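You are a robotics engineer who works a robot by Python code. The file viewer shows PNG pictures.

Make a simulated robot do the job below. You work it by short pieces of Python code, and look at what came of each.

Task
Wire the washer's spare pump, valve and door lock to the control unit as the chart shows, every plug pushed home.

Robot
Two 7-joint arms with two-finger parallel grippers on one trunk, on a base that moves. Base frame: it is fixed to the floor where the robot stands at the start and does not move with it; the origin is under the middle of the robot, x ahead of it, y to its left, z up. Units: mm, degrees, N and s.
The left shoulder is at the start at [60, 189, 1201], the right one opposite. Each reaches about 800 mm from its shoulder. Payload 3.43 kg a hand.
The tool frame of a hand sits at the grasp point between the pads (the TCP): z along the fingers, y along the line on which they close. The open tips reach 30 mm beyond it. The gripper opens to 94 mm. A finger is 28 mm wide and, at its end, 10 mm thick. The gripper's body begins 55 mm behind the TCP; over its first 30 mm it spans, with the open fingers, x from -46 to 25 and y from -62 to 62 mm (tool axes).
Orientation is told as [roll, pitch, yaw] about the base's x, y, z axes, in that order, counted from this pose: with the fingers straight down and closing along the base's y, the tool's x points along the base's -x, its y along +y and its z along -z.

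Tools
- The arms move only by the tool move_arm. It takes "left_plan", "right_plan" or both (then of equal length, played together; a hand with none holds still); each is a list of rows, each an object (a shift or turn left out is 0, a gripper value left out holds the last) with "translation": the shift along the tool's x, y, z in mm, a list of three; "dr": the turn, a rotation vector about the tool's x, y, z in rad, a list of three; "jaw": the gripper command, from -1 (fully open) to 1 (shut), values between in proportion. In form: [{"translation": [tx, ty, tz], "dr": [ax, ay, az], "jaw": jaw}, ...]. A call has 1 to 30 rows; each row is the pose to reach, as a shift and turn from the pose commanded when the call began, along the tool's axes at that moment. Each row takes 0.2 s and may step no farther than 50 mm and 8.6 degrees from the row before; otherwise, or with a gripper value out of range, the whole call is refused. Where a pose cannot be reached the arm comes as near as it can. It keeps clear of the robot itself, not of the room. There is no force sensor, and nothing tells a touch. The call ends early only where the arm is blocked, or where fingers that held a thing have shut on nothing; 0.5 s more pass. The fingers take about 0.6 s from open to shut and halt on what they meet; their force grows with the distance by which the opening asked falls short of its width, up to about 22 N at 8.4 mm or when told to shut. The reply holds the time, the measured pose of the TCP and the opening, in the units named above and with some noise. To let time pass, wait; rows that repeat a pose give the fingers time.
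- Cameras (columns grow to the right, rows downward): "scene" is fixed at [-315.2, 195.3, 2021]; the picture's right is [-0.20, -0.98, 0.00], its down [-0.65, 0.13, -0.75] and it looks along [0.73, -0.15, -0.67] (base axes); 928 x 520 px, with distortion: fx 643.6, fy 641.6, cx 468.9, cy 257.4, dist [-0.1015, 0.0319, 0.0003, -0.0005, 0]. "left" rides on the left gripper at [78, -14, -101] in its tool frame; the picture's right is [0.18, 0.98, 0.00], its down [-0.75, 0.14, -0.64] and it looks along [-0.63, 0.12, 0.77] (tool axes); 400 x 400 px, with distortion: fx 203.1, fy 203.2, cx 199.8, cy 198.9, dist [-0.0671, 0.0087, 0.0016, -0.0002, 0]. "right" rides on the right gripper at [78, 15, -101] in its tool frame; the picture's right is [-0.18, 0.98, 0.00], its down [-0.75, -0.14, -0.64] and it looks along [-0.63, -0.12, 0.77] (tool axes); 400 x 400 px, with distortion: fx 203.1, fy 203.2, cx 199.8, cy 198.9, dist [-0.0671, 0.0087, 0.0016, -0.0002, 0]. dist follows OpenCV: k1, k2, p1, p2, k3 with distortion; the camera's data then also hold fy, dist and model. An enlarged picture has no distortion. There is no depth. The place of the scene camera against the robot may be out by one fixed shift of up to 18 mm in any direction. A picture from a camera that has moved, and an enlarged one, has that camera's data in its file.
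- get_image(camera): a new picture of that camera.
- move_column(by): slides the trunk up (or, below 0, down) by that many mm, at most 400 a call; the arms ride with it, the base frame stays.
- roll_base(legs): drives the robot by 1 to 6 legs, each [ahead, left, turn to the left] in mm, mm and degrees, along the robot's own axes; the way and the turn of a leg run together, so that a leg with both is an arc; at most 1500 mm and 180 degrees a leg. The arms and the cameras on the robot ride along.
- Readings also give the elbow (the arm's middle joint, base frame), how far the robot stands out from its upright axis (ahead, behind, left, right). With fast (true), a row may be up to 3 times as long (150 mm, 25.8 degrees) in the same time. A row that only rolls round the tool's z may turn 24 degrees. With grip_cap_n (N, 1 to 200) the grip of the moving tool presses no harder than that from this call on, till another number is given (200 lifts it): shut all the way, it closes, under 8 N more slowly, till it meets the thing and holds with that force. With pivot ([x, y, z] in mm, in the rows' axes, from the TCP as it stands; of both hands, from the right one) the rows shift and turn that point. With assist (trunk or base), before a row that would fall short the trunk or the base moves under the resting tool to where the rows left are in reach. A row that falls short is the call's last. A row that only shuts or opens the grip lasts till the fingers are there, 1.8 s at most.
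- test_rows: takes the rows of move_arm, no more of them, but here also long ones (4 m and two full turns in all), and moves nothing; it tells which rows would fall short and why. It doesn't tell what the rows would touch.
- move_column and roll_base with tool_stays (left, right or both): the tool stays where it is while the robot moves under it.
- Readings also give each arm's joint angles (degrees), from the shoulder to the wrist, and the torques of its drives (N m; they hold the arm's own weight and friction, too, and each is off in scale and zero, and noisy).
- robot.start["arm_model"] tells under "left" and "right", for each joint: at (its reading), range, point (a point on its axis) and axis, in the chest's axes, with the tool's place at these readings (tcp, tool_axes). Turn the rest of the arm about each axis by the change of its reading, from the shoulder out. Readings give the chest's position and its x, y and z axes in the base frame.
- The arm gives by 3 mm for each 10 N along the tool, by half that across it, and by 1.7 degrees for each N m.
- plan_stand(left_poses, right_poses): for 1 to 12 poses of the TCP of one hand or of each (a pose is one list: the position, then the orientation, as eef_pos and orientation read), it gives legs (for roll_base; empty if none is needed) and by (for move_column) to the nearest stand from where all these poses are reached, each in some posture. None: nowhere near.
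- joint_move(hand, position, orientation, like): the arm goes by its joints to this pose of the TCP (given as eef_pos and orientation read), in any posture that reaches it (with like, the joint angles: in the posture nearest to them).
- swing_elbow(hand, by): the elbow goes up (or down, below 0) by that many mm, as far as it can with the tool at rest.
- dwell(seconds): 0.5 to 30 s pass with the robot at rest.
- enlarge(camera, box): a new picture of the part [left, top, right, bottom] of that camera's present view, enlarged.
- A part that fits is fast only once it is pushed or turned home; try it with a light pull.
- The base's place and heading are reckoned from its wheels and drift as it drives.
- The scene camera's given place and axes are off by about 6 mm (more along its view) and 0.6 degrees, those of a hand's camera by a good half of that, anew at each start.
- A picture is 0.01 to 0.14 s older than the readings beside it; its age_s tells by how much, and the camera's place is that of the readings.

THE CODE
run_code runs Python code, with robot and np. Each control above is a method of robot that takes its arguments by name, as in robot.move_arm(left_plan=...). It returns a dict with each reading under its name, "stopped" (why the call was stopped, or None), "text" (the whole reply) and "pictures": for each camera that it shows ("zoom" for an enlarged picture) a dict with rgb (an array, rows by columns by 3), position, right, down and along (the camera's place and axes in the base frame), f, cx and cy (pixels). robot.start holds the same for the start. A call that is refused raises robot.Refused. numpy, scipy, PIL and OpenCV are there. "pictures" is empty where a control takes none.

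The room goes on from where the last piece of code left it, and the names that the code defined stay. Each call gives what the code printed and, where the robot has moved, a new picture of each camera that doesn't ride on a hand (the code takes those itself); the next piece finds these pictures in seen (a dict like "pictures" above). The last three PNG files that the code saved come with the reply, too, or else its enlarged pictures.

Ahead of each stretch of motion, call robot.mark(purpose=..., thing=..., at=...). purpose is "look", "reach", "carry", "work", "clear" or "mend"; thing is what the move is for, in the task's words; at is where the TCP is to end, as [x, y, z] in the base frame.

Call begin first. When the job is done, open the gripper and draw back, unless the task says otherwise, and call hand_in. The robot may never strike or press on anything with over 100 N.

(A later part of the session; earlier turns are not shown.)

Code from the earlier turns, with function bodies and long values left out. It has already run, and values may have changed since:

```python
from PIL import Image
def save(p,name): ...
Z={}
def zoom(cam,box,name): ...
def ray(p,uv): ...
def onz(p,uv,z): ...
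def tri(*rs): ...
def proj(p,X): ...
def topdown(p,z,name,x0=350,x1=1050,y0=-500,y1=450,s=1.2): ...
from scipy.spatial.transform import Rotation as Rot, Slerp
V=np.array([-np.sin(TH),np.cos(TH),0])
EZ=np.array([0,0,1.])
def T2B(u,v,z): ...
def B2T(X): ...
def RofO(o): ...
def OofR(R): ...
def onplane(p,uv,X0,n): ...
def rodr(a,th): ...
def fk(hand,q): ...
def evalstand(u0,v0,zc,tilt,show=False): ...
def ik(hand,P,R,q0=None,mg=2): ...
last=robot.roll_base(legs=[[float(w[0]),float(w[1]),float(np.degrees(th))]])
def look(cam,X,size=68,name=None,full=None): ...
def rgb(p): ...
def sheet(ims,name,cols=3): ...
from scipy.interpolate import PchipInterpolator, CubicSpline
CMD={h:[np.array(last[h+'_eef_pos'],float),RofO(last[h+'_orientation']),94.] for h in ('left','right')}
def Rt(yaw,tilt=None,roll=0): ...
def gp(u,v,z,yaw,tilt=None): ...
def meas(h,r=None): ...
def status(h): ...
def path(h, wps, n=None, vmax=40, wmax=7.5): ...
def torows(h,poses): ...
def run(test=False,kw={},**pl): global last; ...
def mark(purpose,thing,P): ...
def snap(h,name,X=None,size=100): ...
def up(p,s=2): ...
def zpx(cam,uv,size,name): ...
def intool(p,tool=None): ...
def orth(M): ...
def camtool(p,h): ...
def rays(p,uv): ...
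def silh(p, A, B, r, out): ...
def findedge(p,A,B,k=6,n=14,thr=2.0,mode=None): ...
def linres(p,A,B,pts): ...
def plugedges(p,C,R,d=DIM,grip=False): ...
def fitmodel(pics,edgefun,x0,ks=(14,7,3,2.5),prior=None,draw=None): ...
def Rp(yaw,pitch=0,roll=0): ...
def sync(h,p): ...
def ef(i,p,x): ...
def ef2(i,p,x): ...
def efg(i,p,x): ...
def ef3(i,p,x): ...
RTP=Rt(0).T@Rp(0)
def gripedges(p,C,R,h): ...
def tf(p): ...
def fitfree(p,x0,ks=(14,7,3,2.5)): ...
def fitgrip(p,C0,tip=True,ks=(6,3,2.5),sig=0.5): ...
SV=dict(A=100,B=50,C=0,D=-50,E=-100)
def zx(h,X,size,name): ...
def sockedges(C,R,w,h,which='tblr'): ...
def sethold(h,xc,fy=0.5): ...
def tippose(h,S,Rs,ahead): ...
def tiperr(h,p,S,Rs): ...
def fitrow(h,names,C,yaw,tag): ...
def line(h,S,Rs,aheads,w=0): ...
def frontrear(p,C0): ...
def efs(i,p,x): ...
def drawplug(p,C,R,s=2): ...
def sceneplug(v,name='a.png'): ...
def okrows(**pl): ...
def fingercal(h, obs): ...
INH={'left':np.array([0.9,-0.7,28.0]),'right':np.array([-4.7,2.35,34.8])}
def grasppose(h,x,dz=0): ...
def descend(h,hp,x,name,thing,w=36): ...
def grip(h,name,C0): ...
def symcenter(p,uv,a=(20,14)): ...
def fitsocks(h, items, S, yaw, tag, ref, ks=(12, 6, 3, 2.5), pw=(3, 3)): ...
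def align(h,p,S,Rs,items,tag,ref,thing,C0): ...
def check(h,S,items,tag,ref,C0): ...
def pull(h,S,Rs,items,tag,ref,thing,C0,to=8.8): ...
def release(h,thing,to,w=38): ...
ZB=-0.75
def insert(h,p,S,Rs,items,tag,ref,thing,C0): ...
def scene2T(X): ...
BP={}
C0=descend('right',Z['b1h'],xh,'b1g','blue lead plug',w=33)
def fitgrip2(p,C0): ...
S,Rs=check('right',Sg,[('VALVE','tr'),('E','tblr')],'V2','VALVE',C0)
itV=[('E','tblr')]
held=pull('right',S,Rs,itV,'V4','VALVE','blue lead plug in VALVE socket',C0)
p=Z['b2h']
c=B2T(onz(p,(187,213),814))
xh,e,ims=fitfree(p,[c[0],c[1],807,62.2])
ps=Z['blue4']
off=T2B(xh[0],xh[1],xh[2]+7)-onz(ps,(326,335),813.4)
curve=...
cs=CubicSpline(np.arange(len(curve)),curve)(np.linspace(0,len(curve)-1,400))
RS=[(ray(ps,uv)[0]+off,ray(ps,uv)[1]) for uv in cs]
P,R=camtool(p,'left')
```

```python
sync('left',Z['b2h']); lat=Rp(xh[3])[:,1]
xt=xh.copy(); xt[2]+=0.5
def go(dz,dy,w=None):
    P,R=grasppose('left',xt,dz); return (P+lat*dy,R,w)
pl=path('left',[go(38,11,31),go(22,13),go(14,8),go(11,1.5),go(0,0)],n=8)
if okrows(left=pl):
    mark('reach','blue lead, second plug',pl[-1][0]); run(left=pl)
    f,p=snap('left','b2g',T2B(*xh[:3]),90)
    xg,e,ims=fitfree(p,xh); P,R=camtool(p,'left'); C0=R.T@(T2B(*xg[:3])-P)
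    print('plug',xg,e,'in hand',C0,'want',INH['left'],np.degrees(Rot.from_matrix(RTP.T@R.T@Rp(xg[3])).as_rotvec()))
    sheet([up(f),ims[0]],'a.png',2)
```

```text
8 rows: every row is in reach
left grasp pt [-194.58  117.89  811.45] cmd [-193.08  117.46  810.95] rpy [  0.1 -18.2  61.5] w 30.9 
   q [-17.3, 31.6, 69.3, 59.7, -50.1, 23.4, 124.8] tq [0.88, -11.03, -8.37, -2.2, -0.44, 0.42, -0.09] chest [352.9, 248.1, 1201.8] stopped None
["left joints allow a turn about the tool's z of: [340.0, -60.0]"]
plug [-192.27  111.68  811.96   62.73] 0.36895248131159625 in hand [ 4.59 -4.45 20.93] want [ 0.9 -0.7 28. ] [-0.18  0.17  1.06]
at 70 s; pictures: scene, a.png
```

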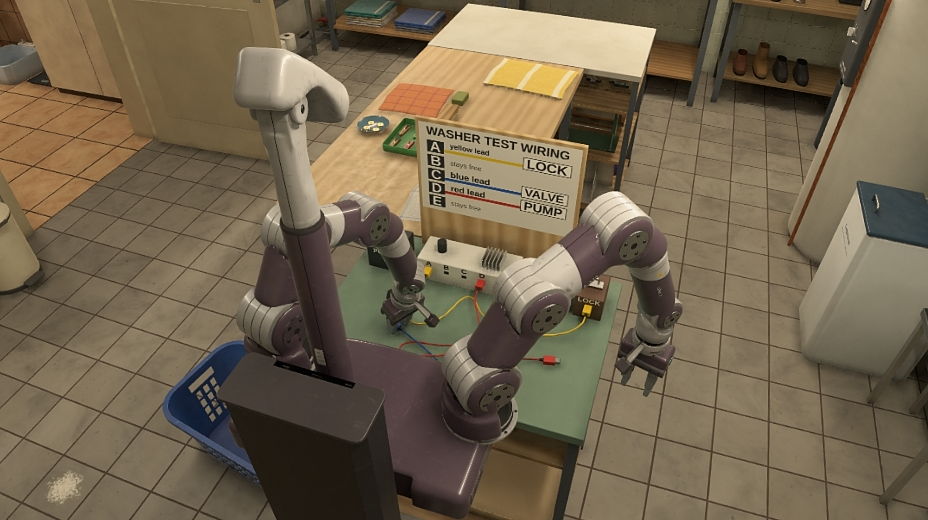

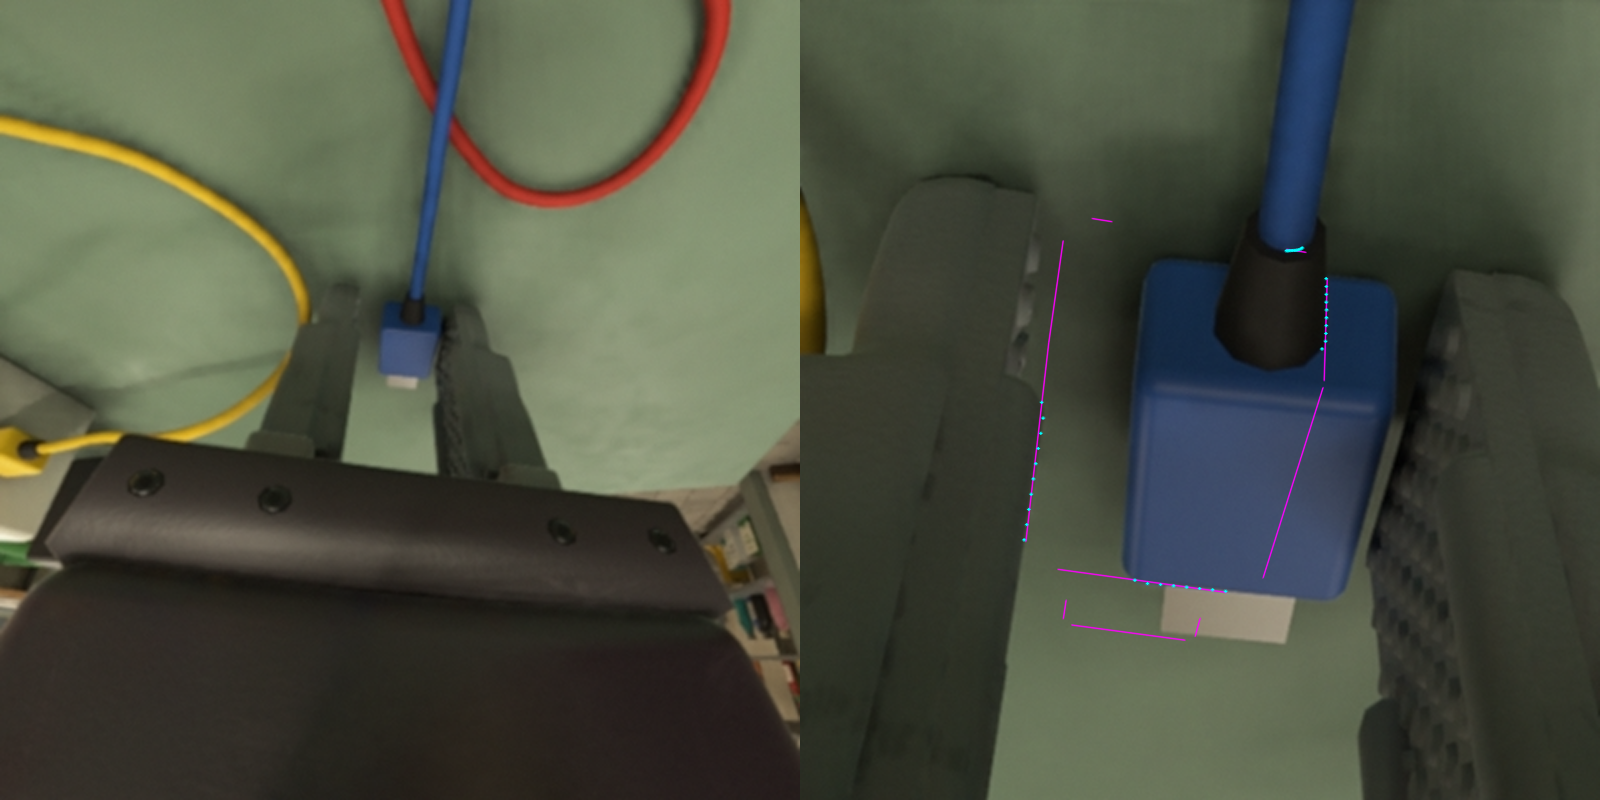

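```python
p=Z['b2g']; c=B2T(onz(p,(224,244),813)); print(c)
xg,e,ims=fitfree(p,[c[0],c[1],806,64.5],ks=(10,6,3,2.5)); P,R=camtool(p,'left'); C0=R.T@(T2B(*xg[:3])-P)
print('plug',xg,e,'in hand',C0,'want',INH['left'],np.degrees(Rot.from_matrix(RTP.T@R.T@Rp(xg[3])).as_rotvec()))
x6,e6,ims6=fitmodel([p],lambda i,p,x:plugedges(p,T2B(*x[:3]),Rp(*x[3:])),np.r_[xg,0,0],ks=(6,4,2.5)); print(x6,e6)
sheet(ims+ims6,'a.png',2)
```

```text
[-196.14  120.59  813.  ]
plug [-195.7   122.42  806.1    66.28] 0.22921516538365874 in hand [-1.01  3.65 28.96] want [ 0.9 -0.7 28. ] [-0.17  0.18  4.61]
[-196.3   120.13  808.2    67.      2.18    0.46] 0.2019986351001094
at 70 s; pictures: a.png
```

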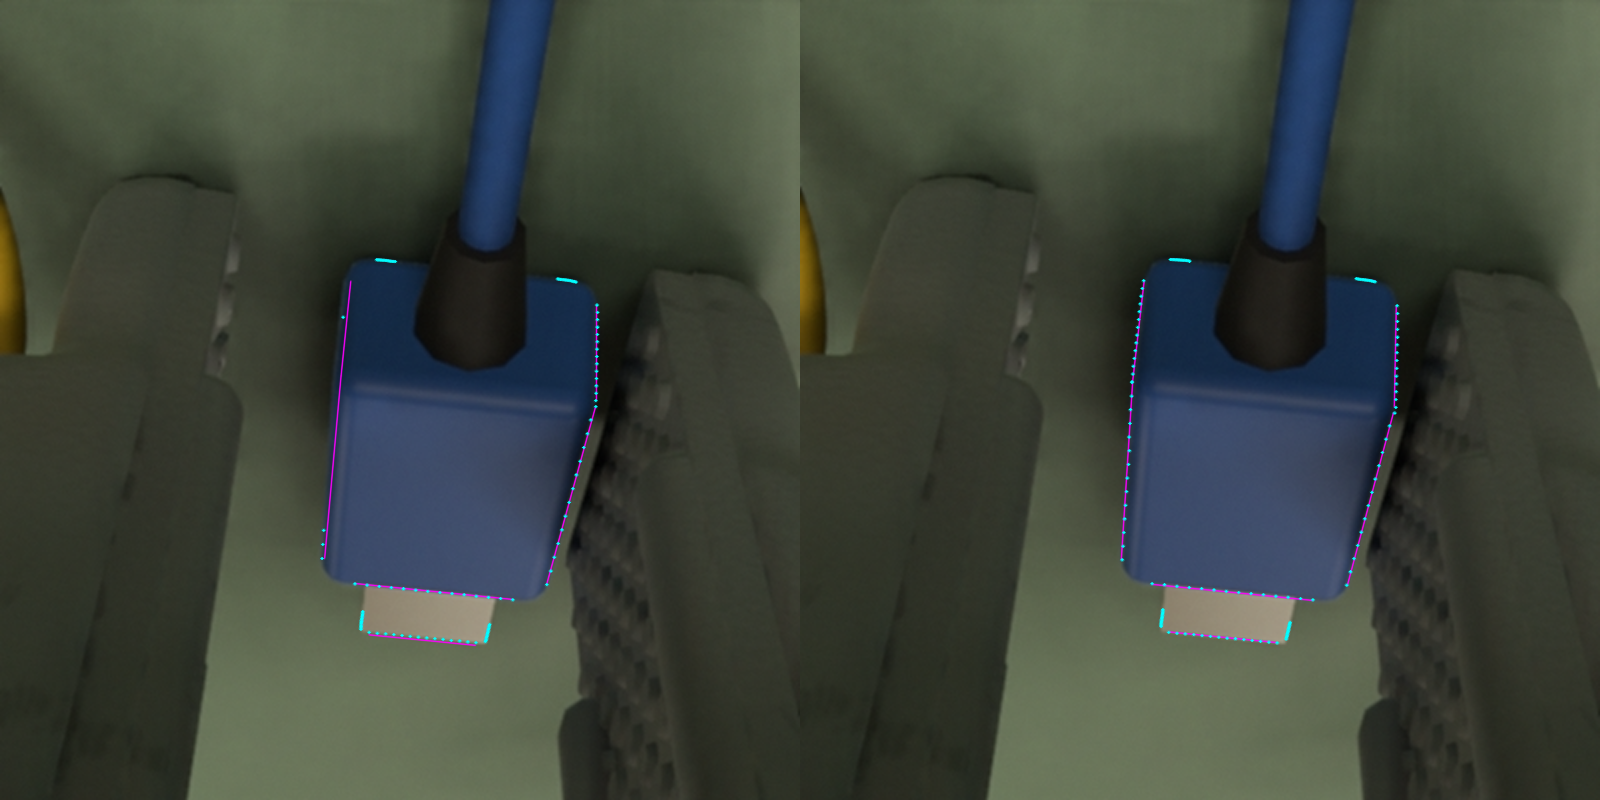

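```python
C0=R.T@(T2B(-196,121.3,807.1)-P); print(C0); C0[1]=-0.55
xc=grip('left','b2c',C0)
xc,e,ims=fitgrip2(Z['b2c'],C0); print(xc,e)
sheet([up(Z['b2cf']),ims[0]],'a.png',2)
```

```text
[-0.25  3.38 27.66]
left grasp pt [-194.96  117.68  811.73] cmd [-193.08  117.46  810.95] rpy [ -0.1 -18.   61.7] w 19.4 
   q [-17.1, 31.2, 69.6, 60.0, -50.2, 22.9, 124.8] tq [0.61, -10.32, -8.86, -1.82, -0.45, 0.49, -0.1] chest [353.1, 248.0, 1201.8] stopped None
["left joints allow a turn about the tool's z of: [340.0, -60.0]"]
grip [-0.67 -0.5  27.55 -0.    0.55  0.37] 0.10694819346153216 [0.3  0.54]
[-0.67 -0.34 27.55  0.    0.56  0.  ] 0.15649716079129863
at 70 s; pictures: scene, a.png
```

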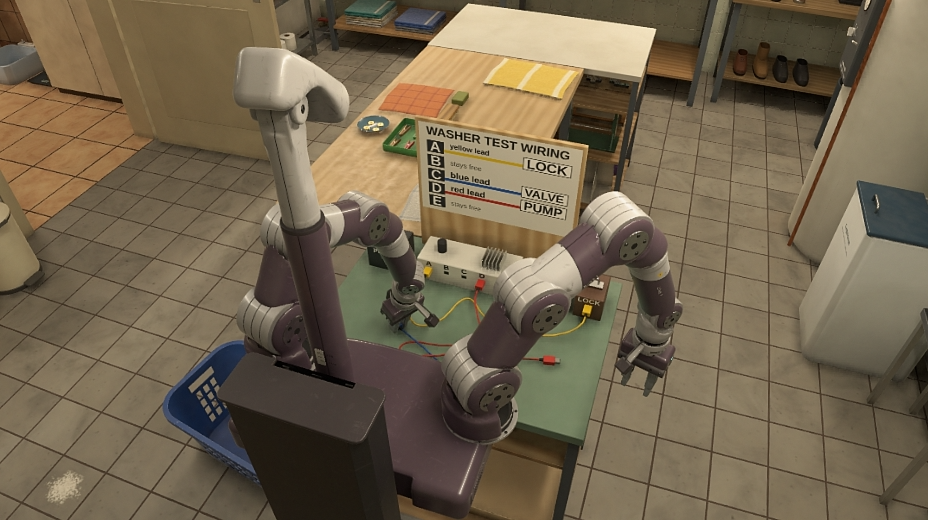

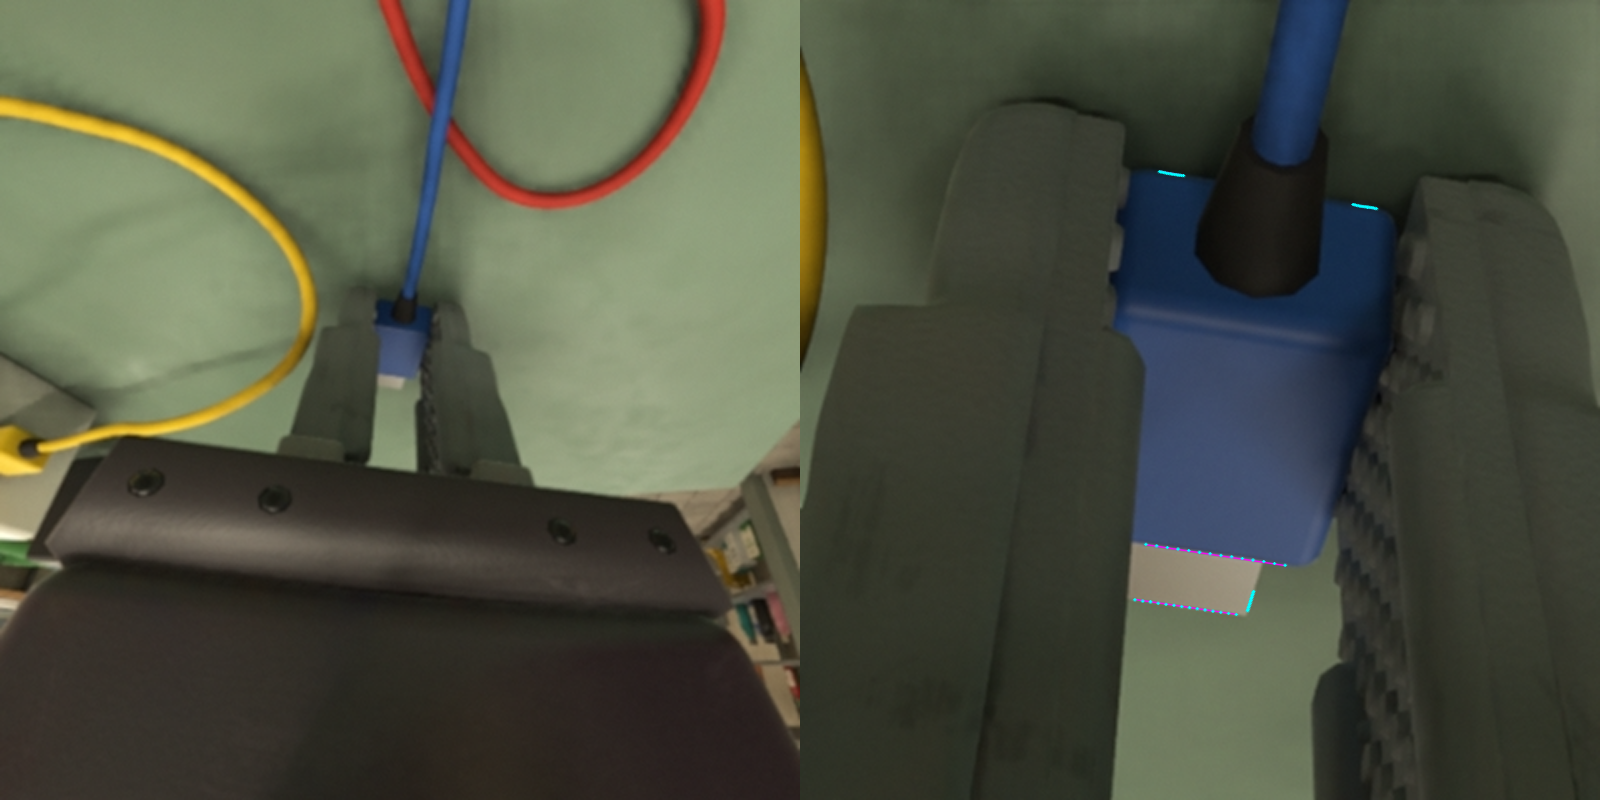

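```python
pl=path('left',[gp(-192,112,858,59),gp(-135,55,878,28),gp(-70,11,854,3),gp(-57,7.3,849.5,0.7),gp(-47,7.3,849.5,0.7)])
if okrows(left=pl):
    mark('carry','blue lead plug to socket C',pl[-1][0]); run(left=pl)
    f,p=snap('left','C1',CMD['left'][0]+CMD['left'][1]@(INH['left']-[6,0,3]),80)
    xc,e,ims=fitgrip2(p,C0); print(xc,e,frontrear(p,C0))
    sheet([up(f),ims[0]],'a.png',2)
    zoom('scene',[345,245,625,420],'ov2')
```

```text
14 rows: every row is in reach
left grasp pt [-46.73   7.48 849.63] cmd [-47.    7.3 849.5] rpy [ -0.1 -18.    1.2] w 19.4 
   q [-19.1, 59.2, 20.3, 68.2, -20.8, 16.1, 38.2] tq [1.17, -14.97, -10.0, -3.3, -0.48, -0.01, 0.02] chest [353.5, 247.5, 1201.7] stopped None
["left joints allow a turn about the tool's z of: [210.0, -140.0]"]
[-0.58 -0.38 27.54  0.    0.46  0.  ] 0.1560075425180516 [0.23 0.45]
ov2 (518, 928, 3) 1878.6 415.8 36.4
at 73 s; pictures: scene, a.png, ov2.png
```

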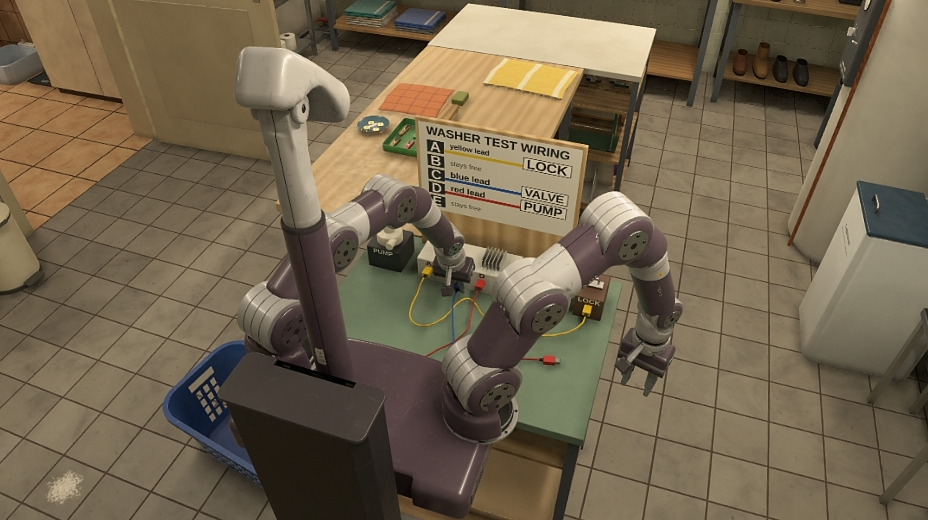

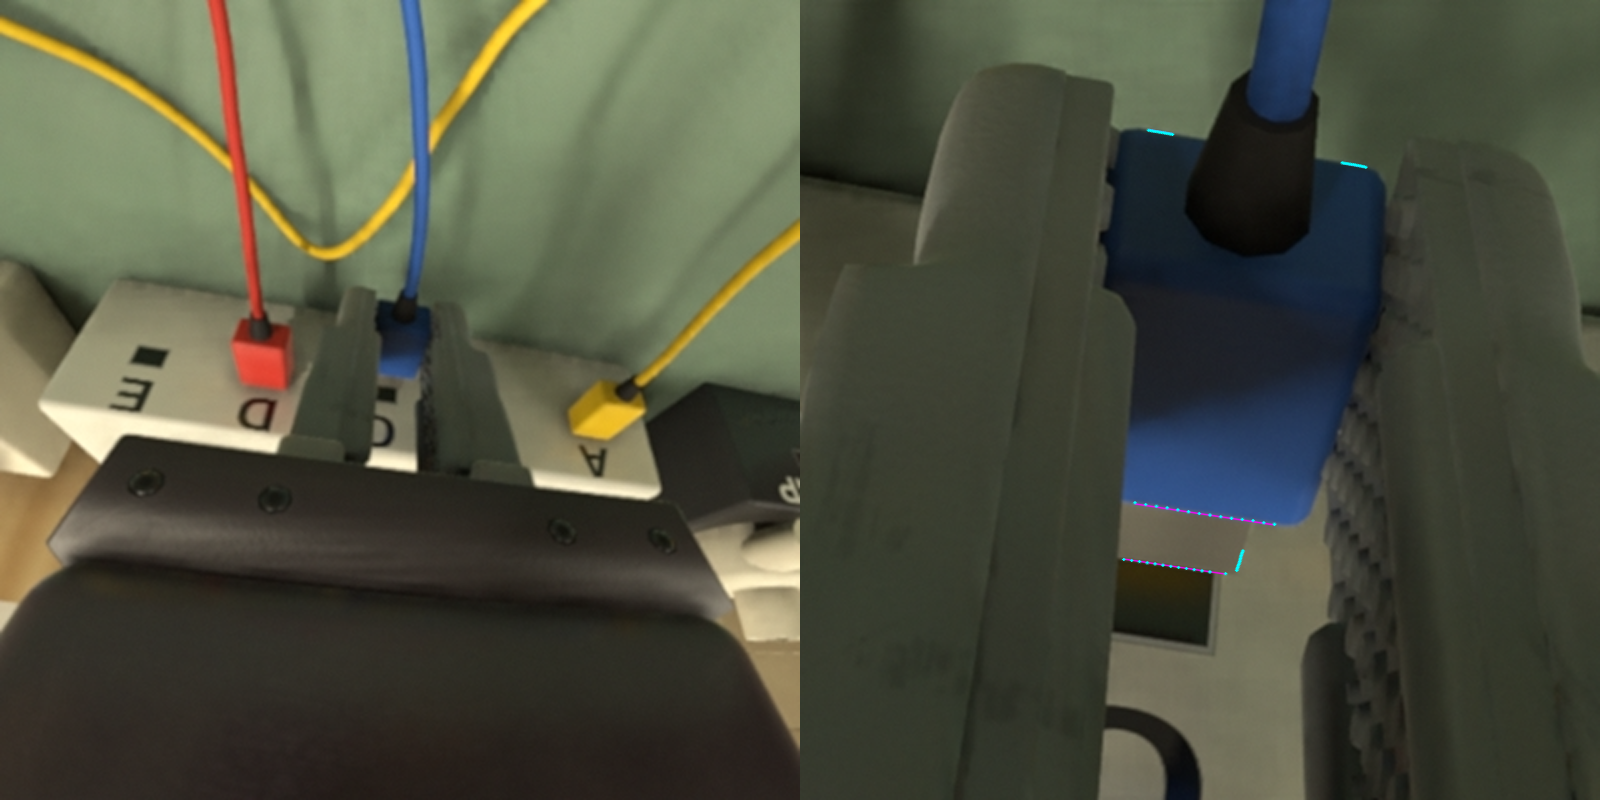

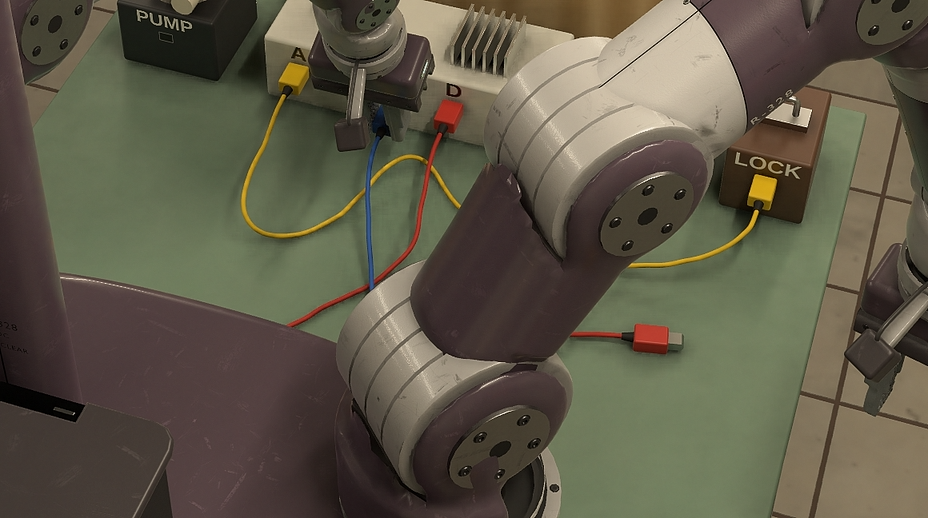

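```python
sethold('left',xc)
Sg=onz(Z['C1f'],(74.5,178),845)+100*V
S,Rs=check('left',Sg,[('C','tl'),('E','tblr')],'C2','C',C0)
```

```text
sockets C [ -8.78   6.72 845.31   0.64   0.25] 0.03270801810197608
C2 tip error (array([-10.3 ,   0.84,   0.03]), array([-0.42,  0.34,  0.42])) slip [0.24 0.45]
at 73 s; pictures: a.png
```

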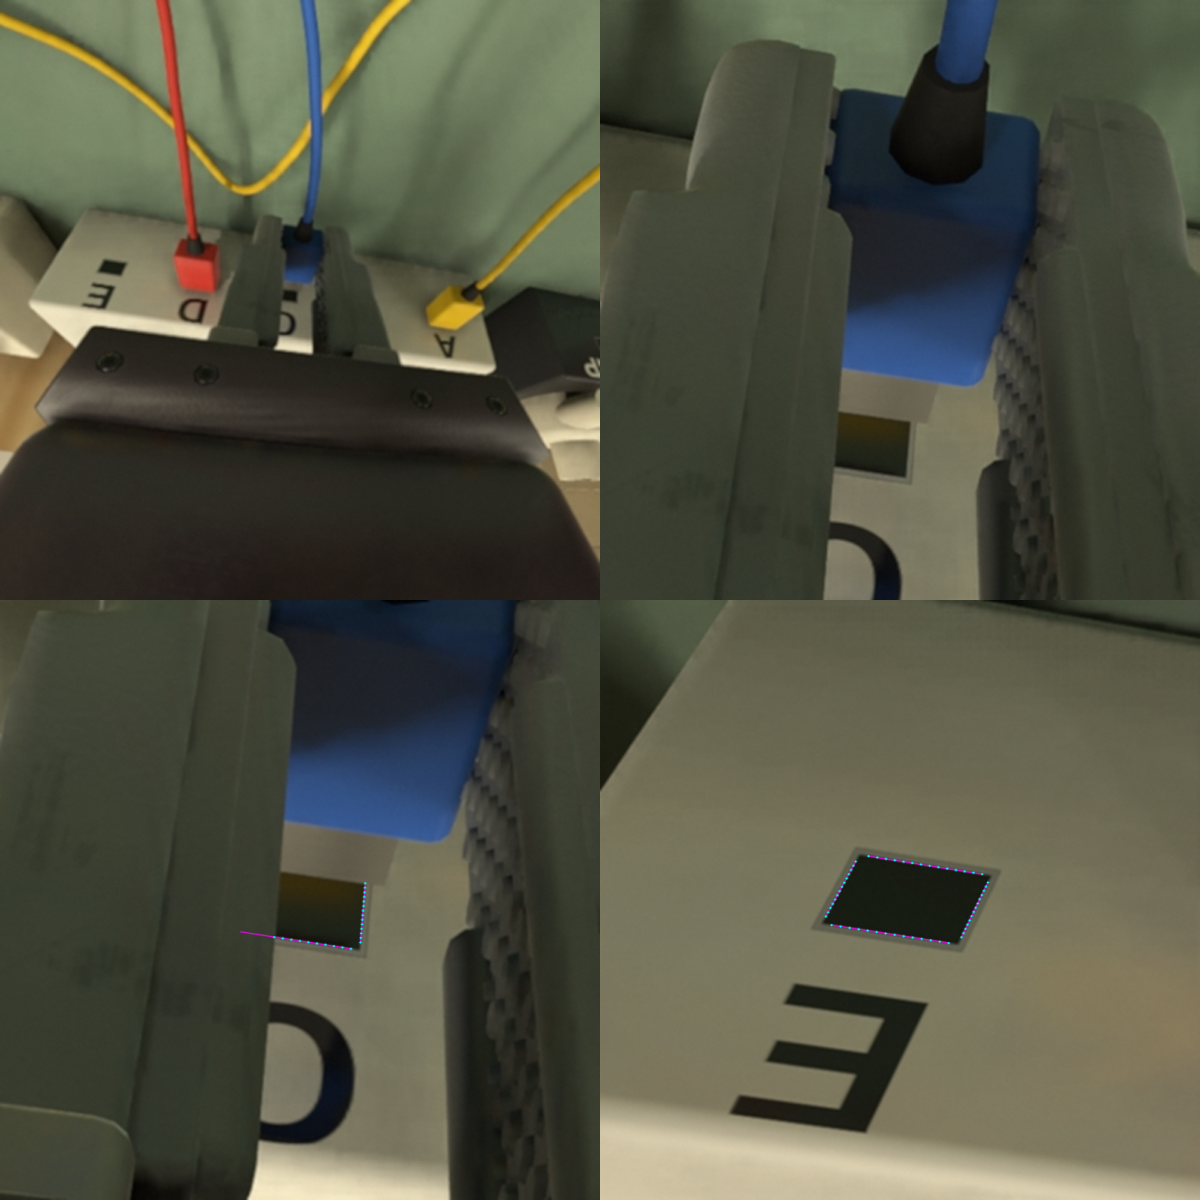

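```python
def insert(h,p,S,Rs,items,tag,ref,thing,C0):
    sync(h,p); S0=S+ZB*EZ; a0=tiperr(h,p,S,Rs)[0][0]
    mark('work',thing,tippose(h,S0,Rs,13)[0])
    run(**{h:line(h,S0,Rs,list(np.linspace(a0,-1,4)[1:])+[2,6])})
    S1,R1=check(h,S,items,tag+'a',ref,C0); e=tiperr(h,Z[tag+'a'],S1,R1)[0]
    if e[0]<3 or abs(last[h+'_joint torques'][5])>1.4: print('NOT IN'); return False
    run(**{h:line(h,S0,Rs,[10,14,17.5,20])})
    check(h,S,items,tag+'b',ref,C0); return True
itC=[('E','tblr')]
insert('left',Z['C2'],S,Rs,itC,'C3','C','blue lead plug into socket C',C0)
sceneplug(0,'b.png')
zoom('scene',[510,335,580,385],'red4')
```

```text
left grasp pt [-33.73   7.06 849.13] cmd [-30.77   6.84 848.69] rpy [  0.6 -18.    0.4] w 19.0 
   q [-18.9, 62.4, 17.7, 64.6, -18.9, 19.1, 35.2] tq [1.58, -16.04, -11.58, -4.66, -0.54, -0.63, -0.05] chest [352.8, 247.9, 1201.7] stopped None
["left joints allow a turn about the tool's z of: [210.0, -140.0]"]
sockets C [ -9.64   7.34 845.63   0.78   0.35] 0.010304993553081676
C3a tip error (array([ 4.11, -0.13, -0.66]), array([ 0.26,  0.33, -0.2 ])) slip [0.24 0.45]
left grasp pt [-25.17   8.19 850.77] cmd [-16.77   6.99 848.69] rpy [  0.8 -17.5   0.2] w 19.0 
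   q [-18.5, 65.3, 15.3, 61.6, -15.7, 22.0, 31.4] tq [3.68, -18.69, -15.15, -8.26, -1.02, -2.29, 0.02] chest [351.2, 249.1, 1201.0] stopped None
["left joints allow a turn about the tool's z of: [200.0, -140.0]"]
sockets C [-10.13   7.19 845.73   0.81   0.41] 0.02585018918815632
C3b tip error (array([13.45, -0.08, -0.71]), array([ 0.39,  0.87, -0.35])) slip [0.3  0.37]
red4 (518, 928, 3) 6551.3 -315.5 -794.0
at 76 s; pictures: scene, a.png, b.png, red4.png
```

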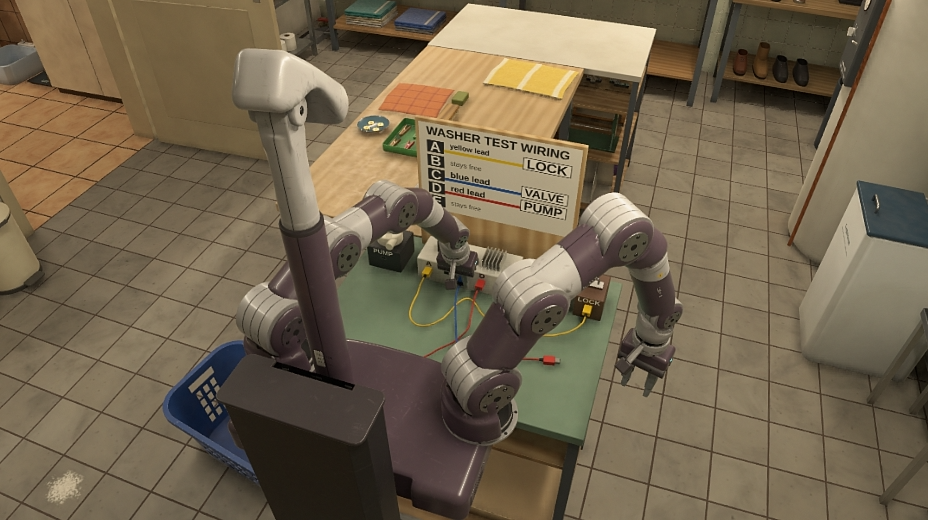

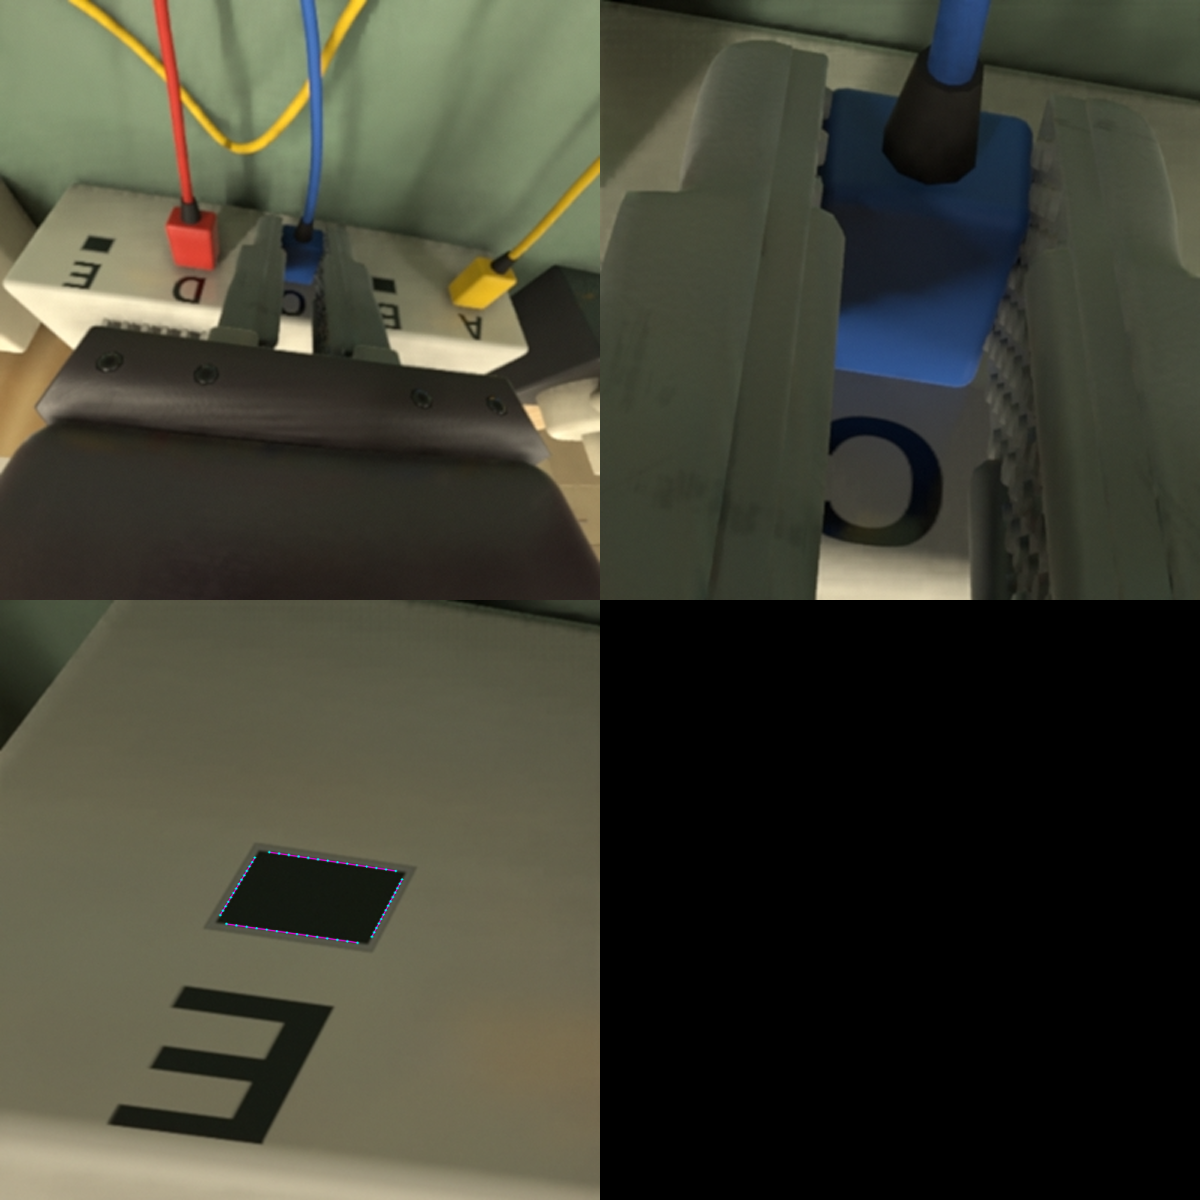

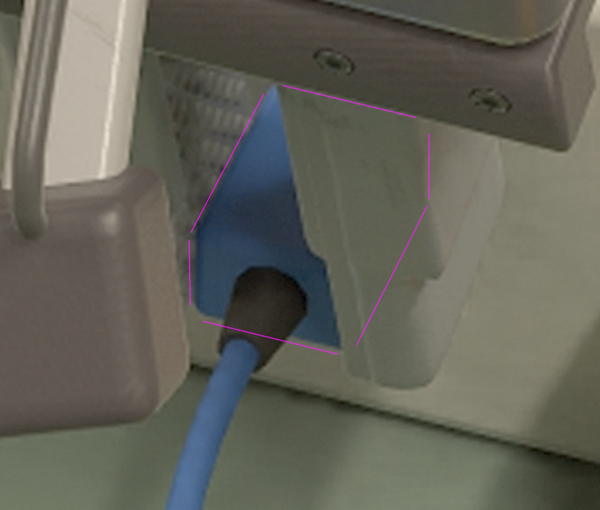

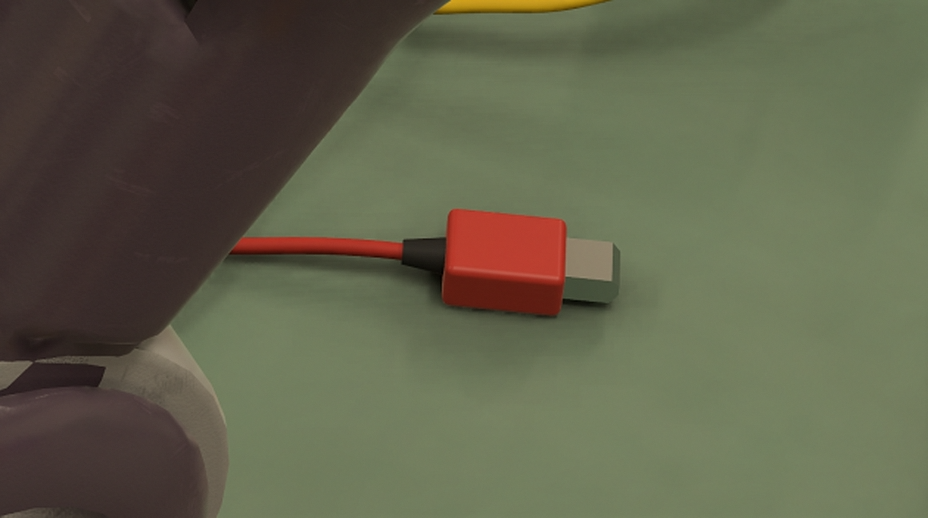

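```python
p=Z['red4']; c=scene2T(onz(p,(506,246),813.4)); t=scene2T(onz(p,(613,260),810.4)); b=scene2T(onz(p,(403,252),806.4)); yw=np.degrees(np.arctan2(*(t-b)[1::-1])); print(c,yw)
held=pull('left',S,Rs,itC,'C4','C','blue lead plug in socket C',C0); print(held)
if held and last['left_joint torques'][5]>0.6:
    release('left','blue lead plug in socket C',gp(-46,5,888,-2)[0],35)
    pl=path('left',[gp(-46,5,888,-2),gp(-130,-150,895,-45),gp(c[0],c[1]+1,852,yw)])
    if okrows(left=pl):
        mark('reach','red lead, second plug',gp(c[0],c[1],812,yw)[0]); run(left=pl)
        f,p=snap('left','r2h',T2B(c[0],c[1],807),80)
        sheet([up(f),up(p)],'a.png',2)
        zoom('scene',[345,245,625,420],'ov3')
        Z['Rpark']=robot.get_image(camera='right')['pictures']['right']; Image.fromarray(up(Z['Rpark'],2.5)).save('b.png')
```

```text
[-176.52 -273.21  813.33] -76.8293845388186
left grasp pt [-25.56   6.88 849.6 ] cmd [-27.97   6.87 848.69] rpy [  0.4 -18.6   0.4] w 19.0 
   q [-18.7, 63.3, 17.1, 63.3, -18.7, 19.5, 34.9] tq [-0.69, -14.62, -9.05, -1.58, -0.08, 0.68, -0.18] chest [355.5, 247.1, 1200.3] stopped None
["left joints allow a turn about the tool's z of: [210.0, -140.0]"]
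sockets C [-10.45   7.73 844.72   0.75   0.27] 0.012445947953325072
C4 tip error (array([13.11,  0.11, -0.44]), array([ 0.18, -0.17, -0.13])) slip [0.3  0.37]
True
left grasp pt [-28.75   7.6  850.2 ] cmd [-27.97   6.87 848.69] rpy [  0.5 -18.6   0.4] w 35.3 
   q [-18.9, 62.5, 17.7, 64.1, -19.5, 19.0, 35.8] tq [1.1, -15.29, -10.57, -3.51, -0.4, 0.05, -0.04] chest [352.8, 247.4, 1200.5] stopped None
["left joints allow a turn about the tool's z of: [210.0, -140.0]"]
16 rows: every row is in reach
left grasp pt [-177.29 -270.91  850.65] cmd [-176.52 -272.21  852.  ] rpy [ -0.1 -17.4 -77.1] w 35.3 
   q [-44.7, 68.3, 14.4, 55.0, 20.1, 29.1, -50.1] tq [0.62, -16.26, -10.3, -3.32, -0.13, 0.05, -0.09] chest [354.2, 248.2, 1201.4] stopped None
["left joints allow a turn about the tool's z of: [120.0, -220.0]"]
ov3 (518, 928, 3) 1878.6 415.8 36.4
at 81 s; pictures: scene, a.png, ov3.png, b.png
```

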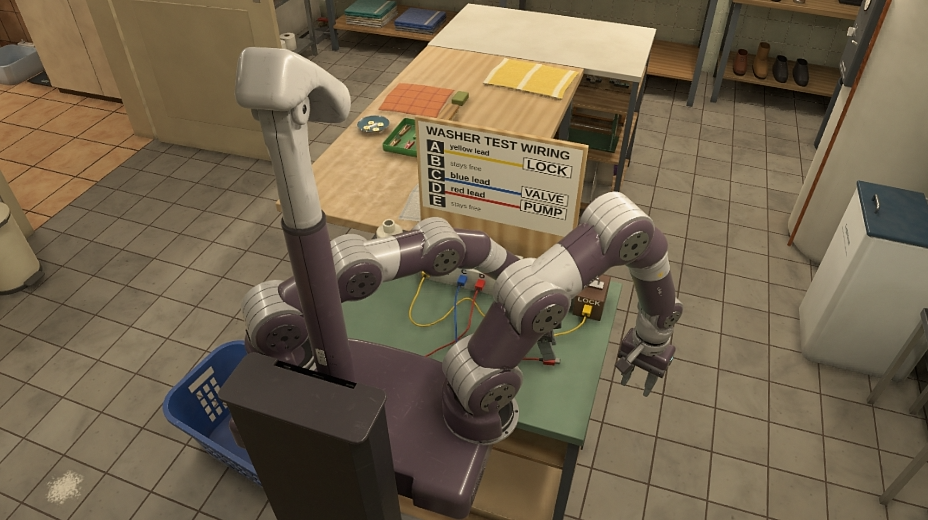

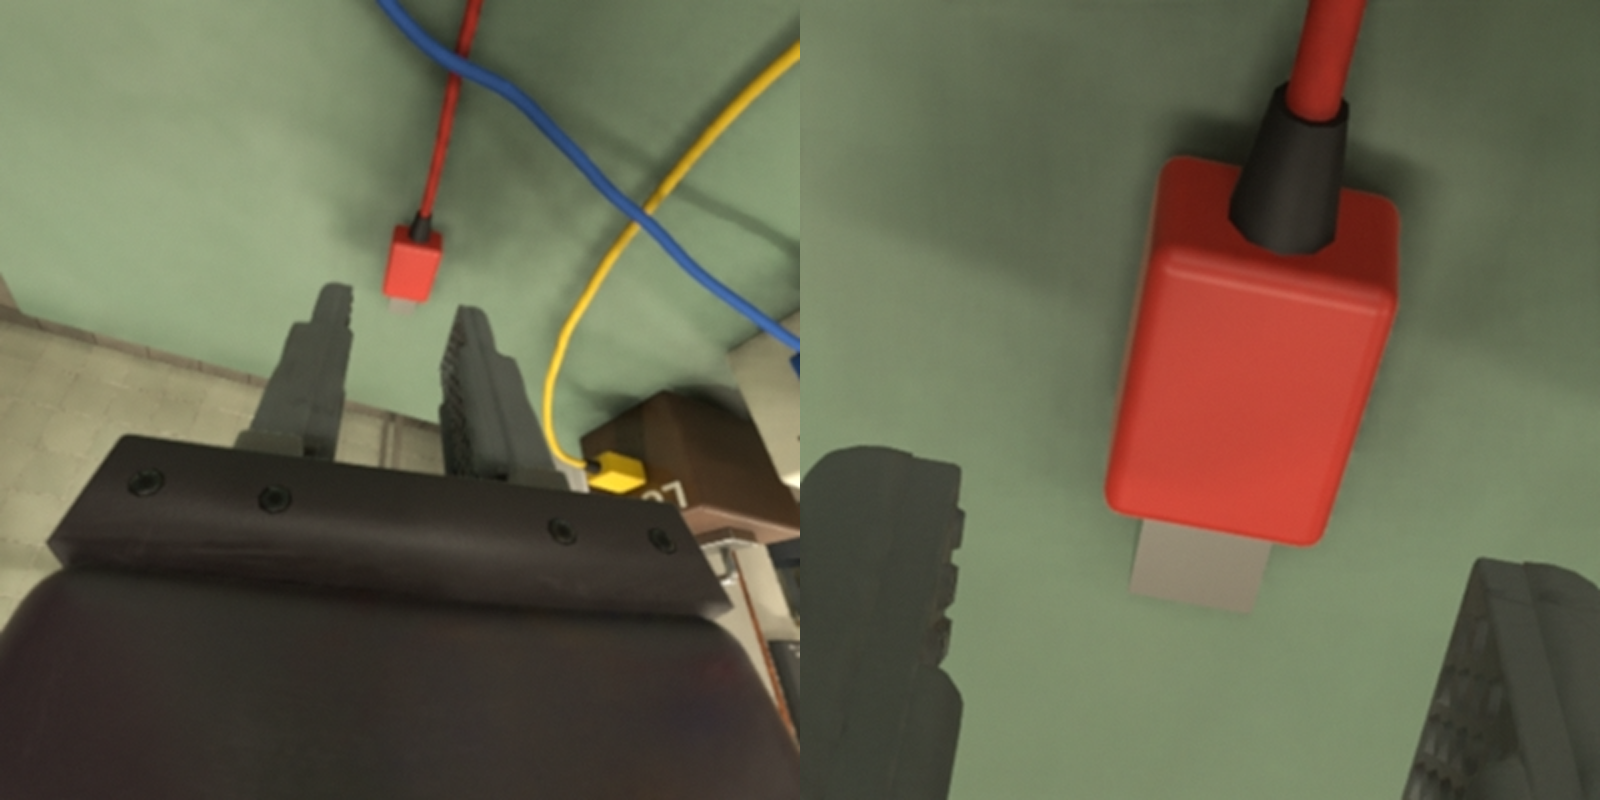

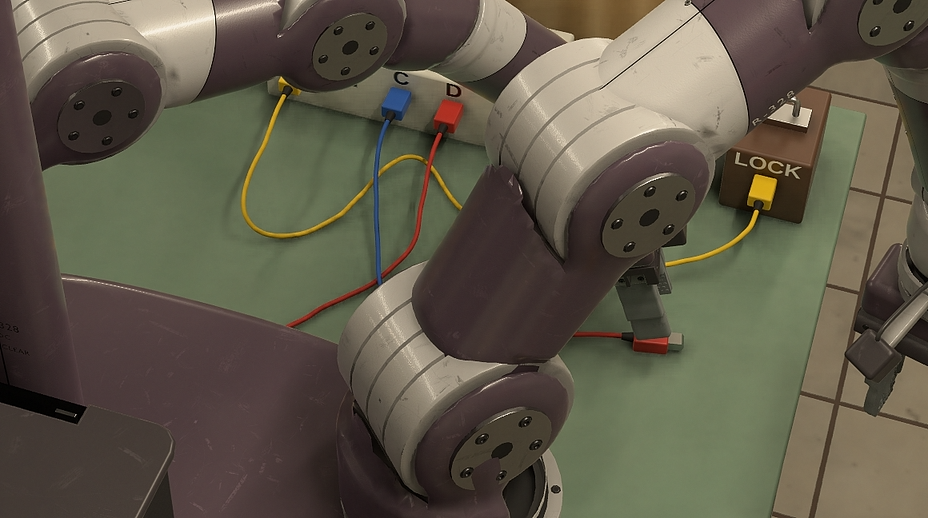

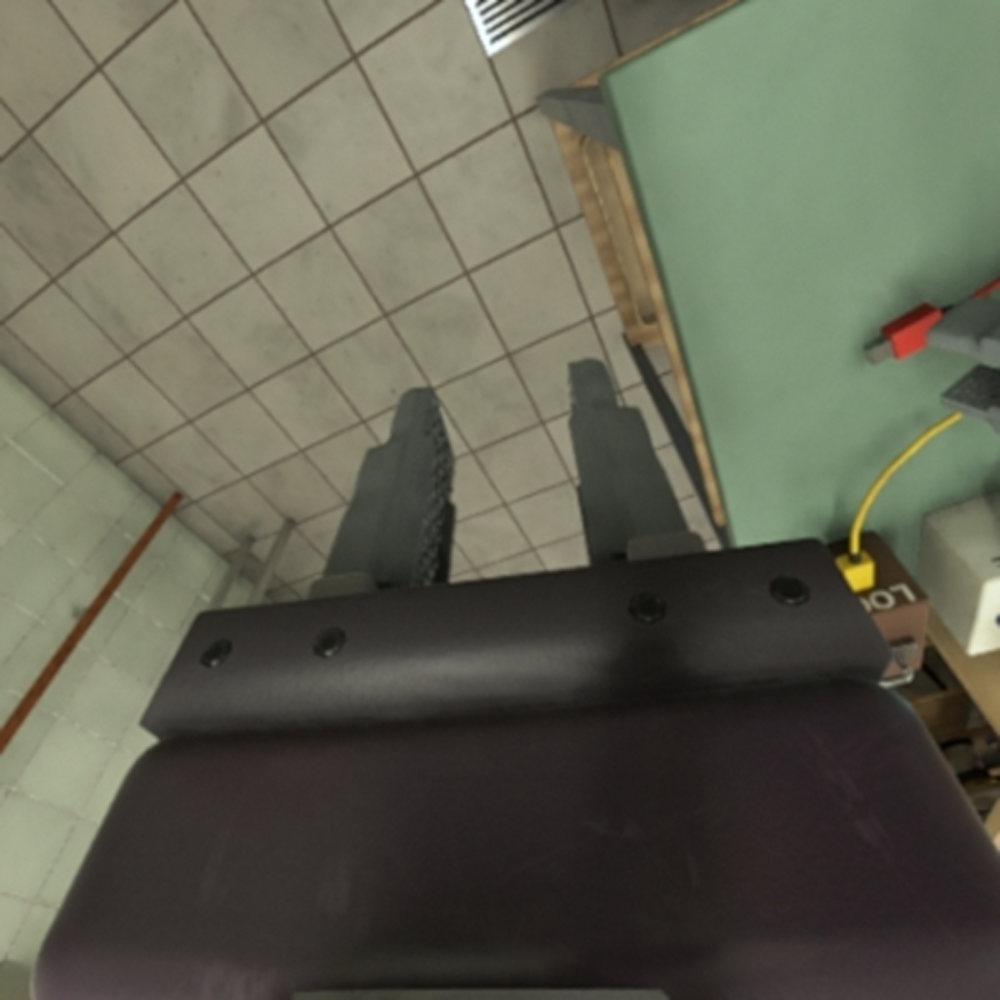

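```python
o,d=ray(Z['s1'],(201,209)); off=T2B(-10,242,845)-onz(Z['s1'],(168.7,274.3),844.4)
X,e=tri((o+off,d),ray(Z['Lwf'],(88.5,189.5)),ray(Z['A4f'],(340,246))); print('nozzle end',B2T(X),e)
print('socket',B2T(tri((o+off,ray(Z['s1'],(168.7,274.3))[1]),ray(Z['Lwf'],(115,168)),ray(Z['A4f'],(344,204)))[0]))
o,d=ray(Z['s1'],(199,73)); o=o+off; t=((T2B(0,242,0)-o)@V)/(d@V); print('inlet top',B2T(o+t*d))
p=Z['r2h']; c=B2T(onz(p,(222,205),814)); print(c)
xh,e,ims=fitfree(p,[c[0],c[1],807,-77]); print(xh,e)
if e<0.35 and abs(xh[2]-806)<2.5:
    C0=descend('left',p,xh,'r2g','red lead, second plug',w=35)
```

```text
nozzle end [ -8.67 221.82 888.76] [1.66, 1.08, 2.45]
socket [-11.9  241.22 845.91]
inlet top [ 41.81 242.   929.39]
[-175.25 -266.92  814.  ]
[-174.91 -268.29  806.09  -77.18] 0.28045044067352065
5 rows: every row is in reach
left grasp pt [-175.31 -268.68  811.08] cmd [-174.38 -267.46  811.12] rpy [  0.  -18.4 -77. ] w 35.3 
   q [-44.1, 74.4, 14.6, 50.4, 23.0, 27.1, -53.6] tq [0.82, -16.53, -10.5, -3.47, -0.15, 0.0, -0.07] chest [354.2, 248.3, 1201.4] stopped None
["left joints allow a turn about the tool's z of: [120.0, -220.0]"]
plug [-175.58 -269.26  806.45  -77.39] 0.24429460610103854 in hand [ 1.01 -0.55 27.41] want [ 0.9 -0.7 28. ] [ 0.06  0.36 -0.14]
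at 82 s; pictures: scene, a.png
```

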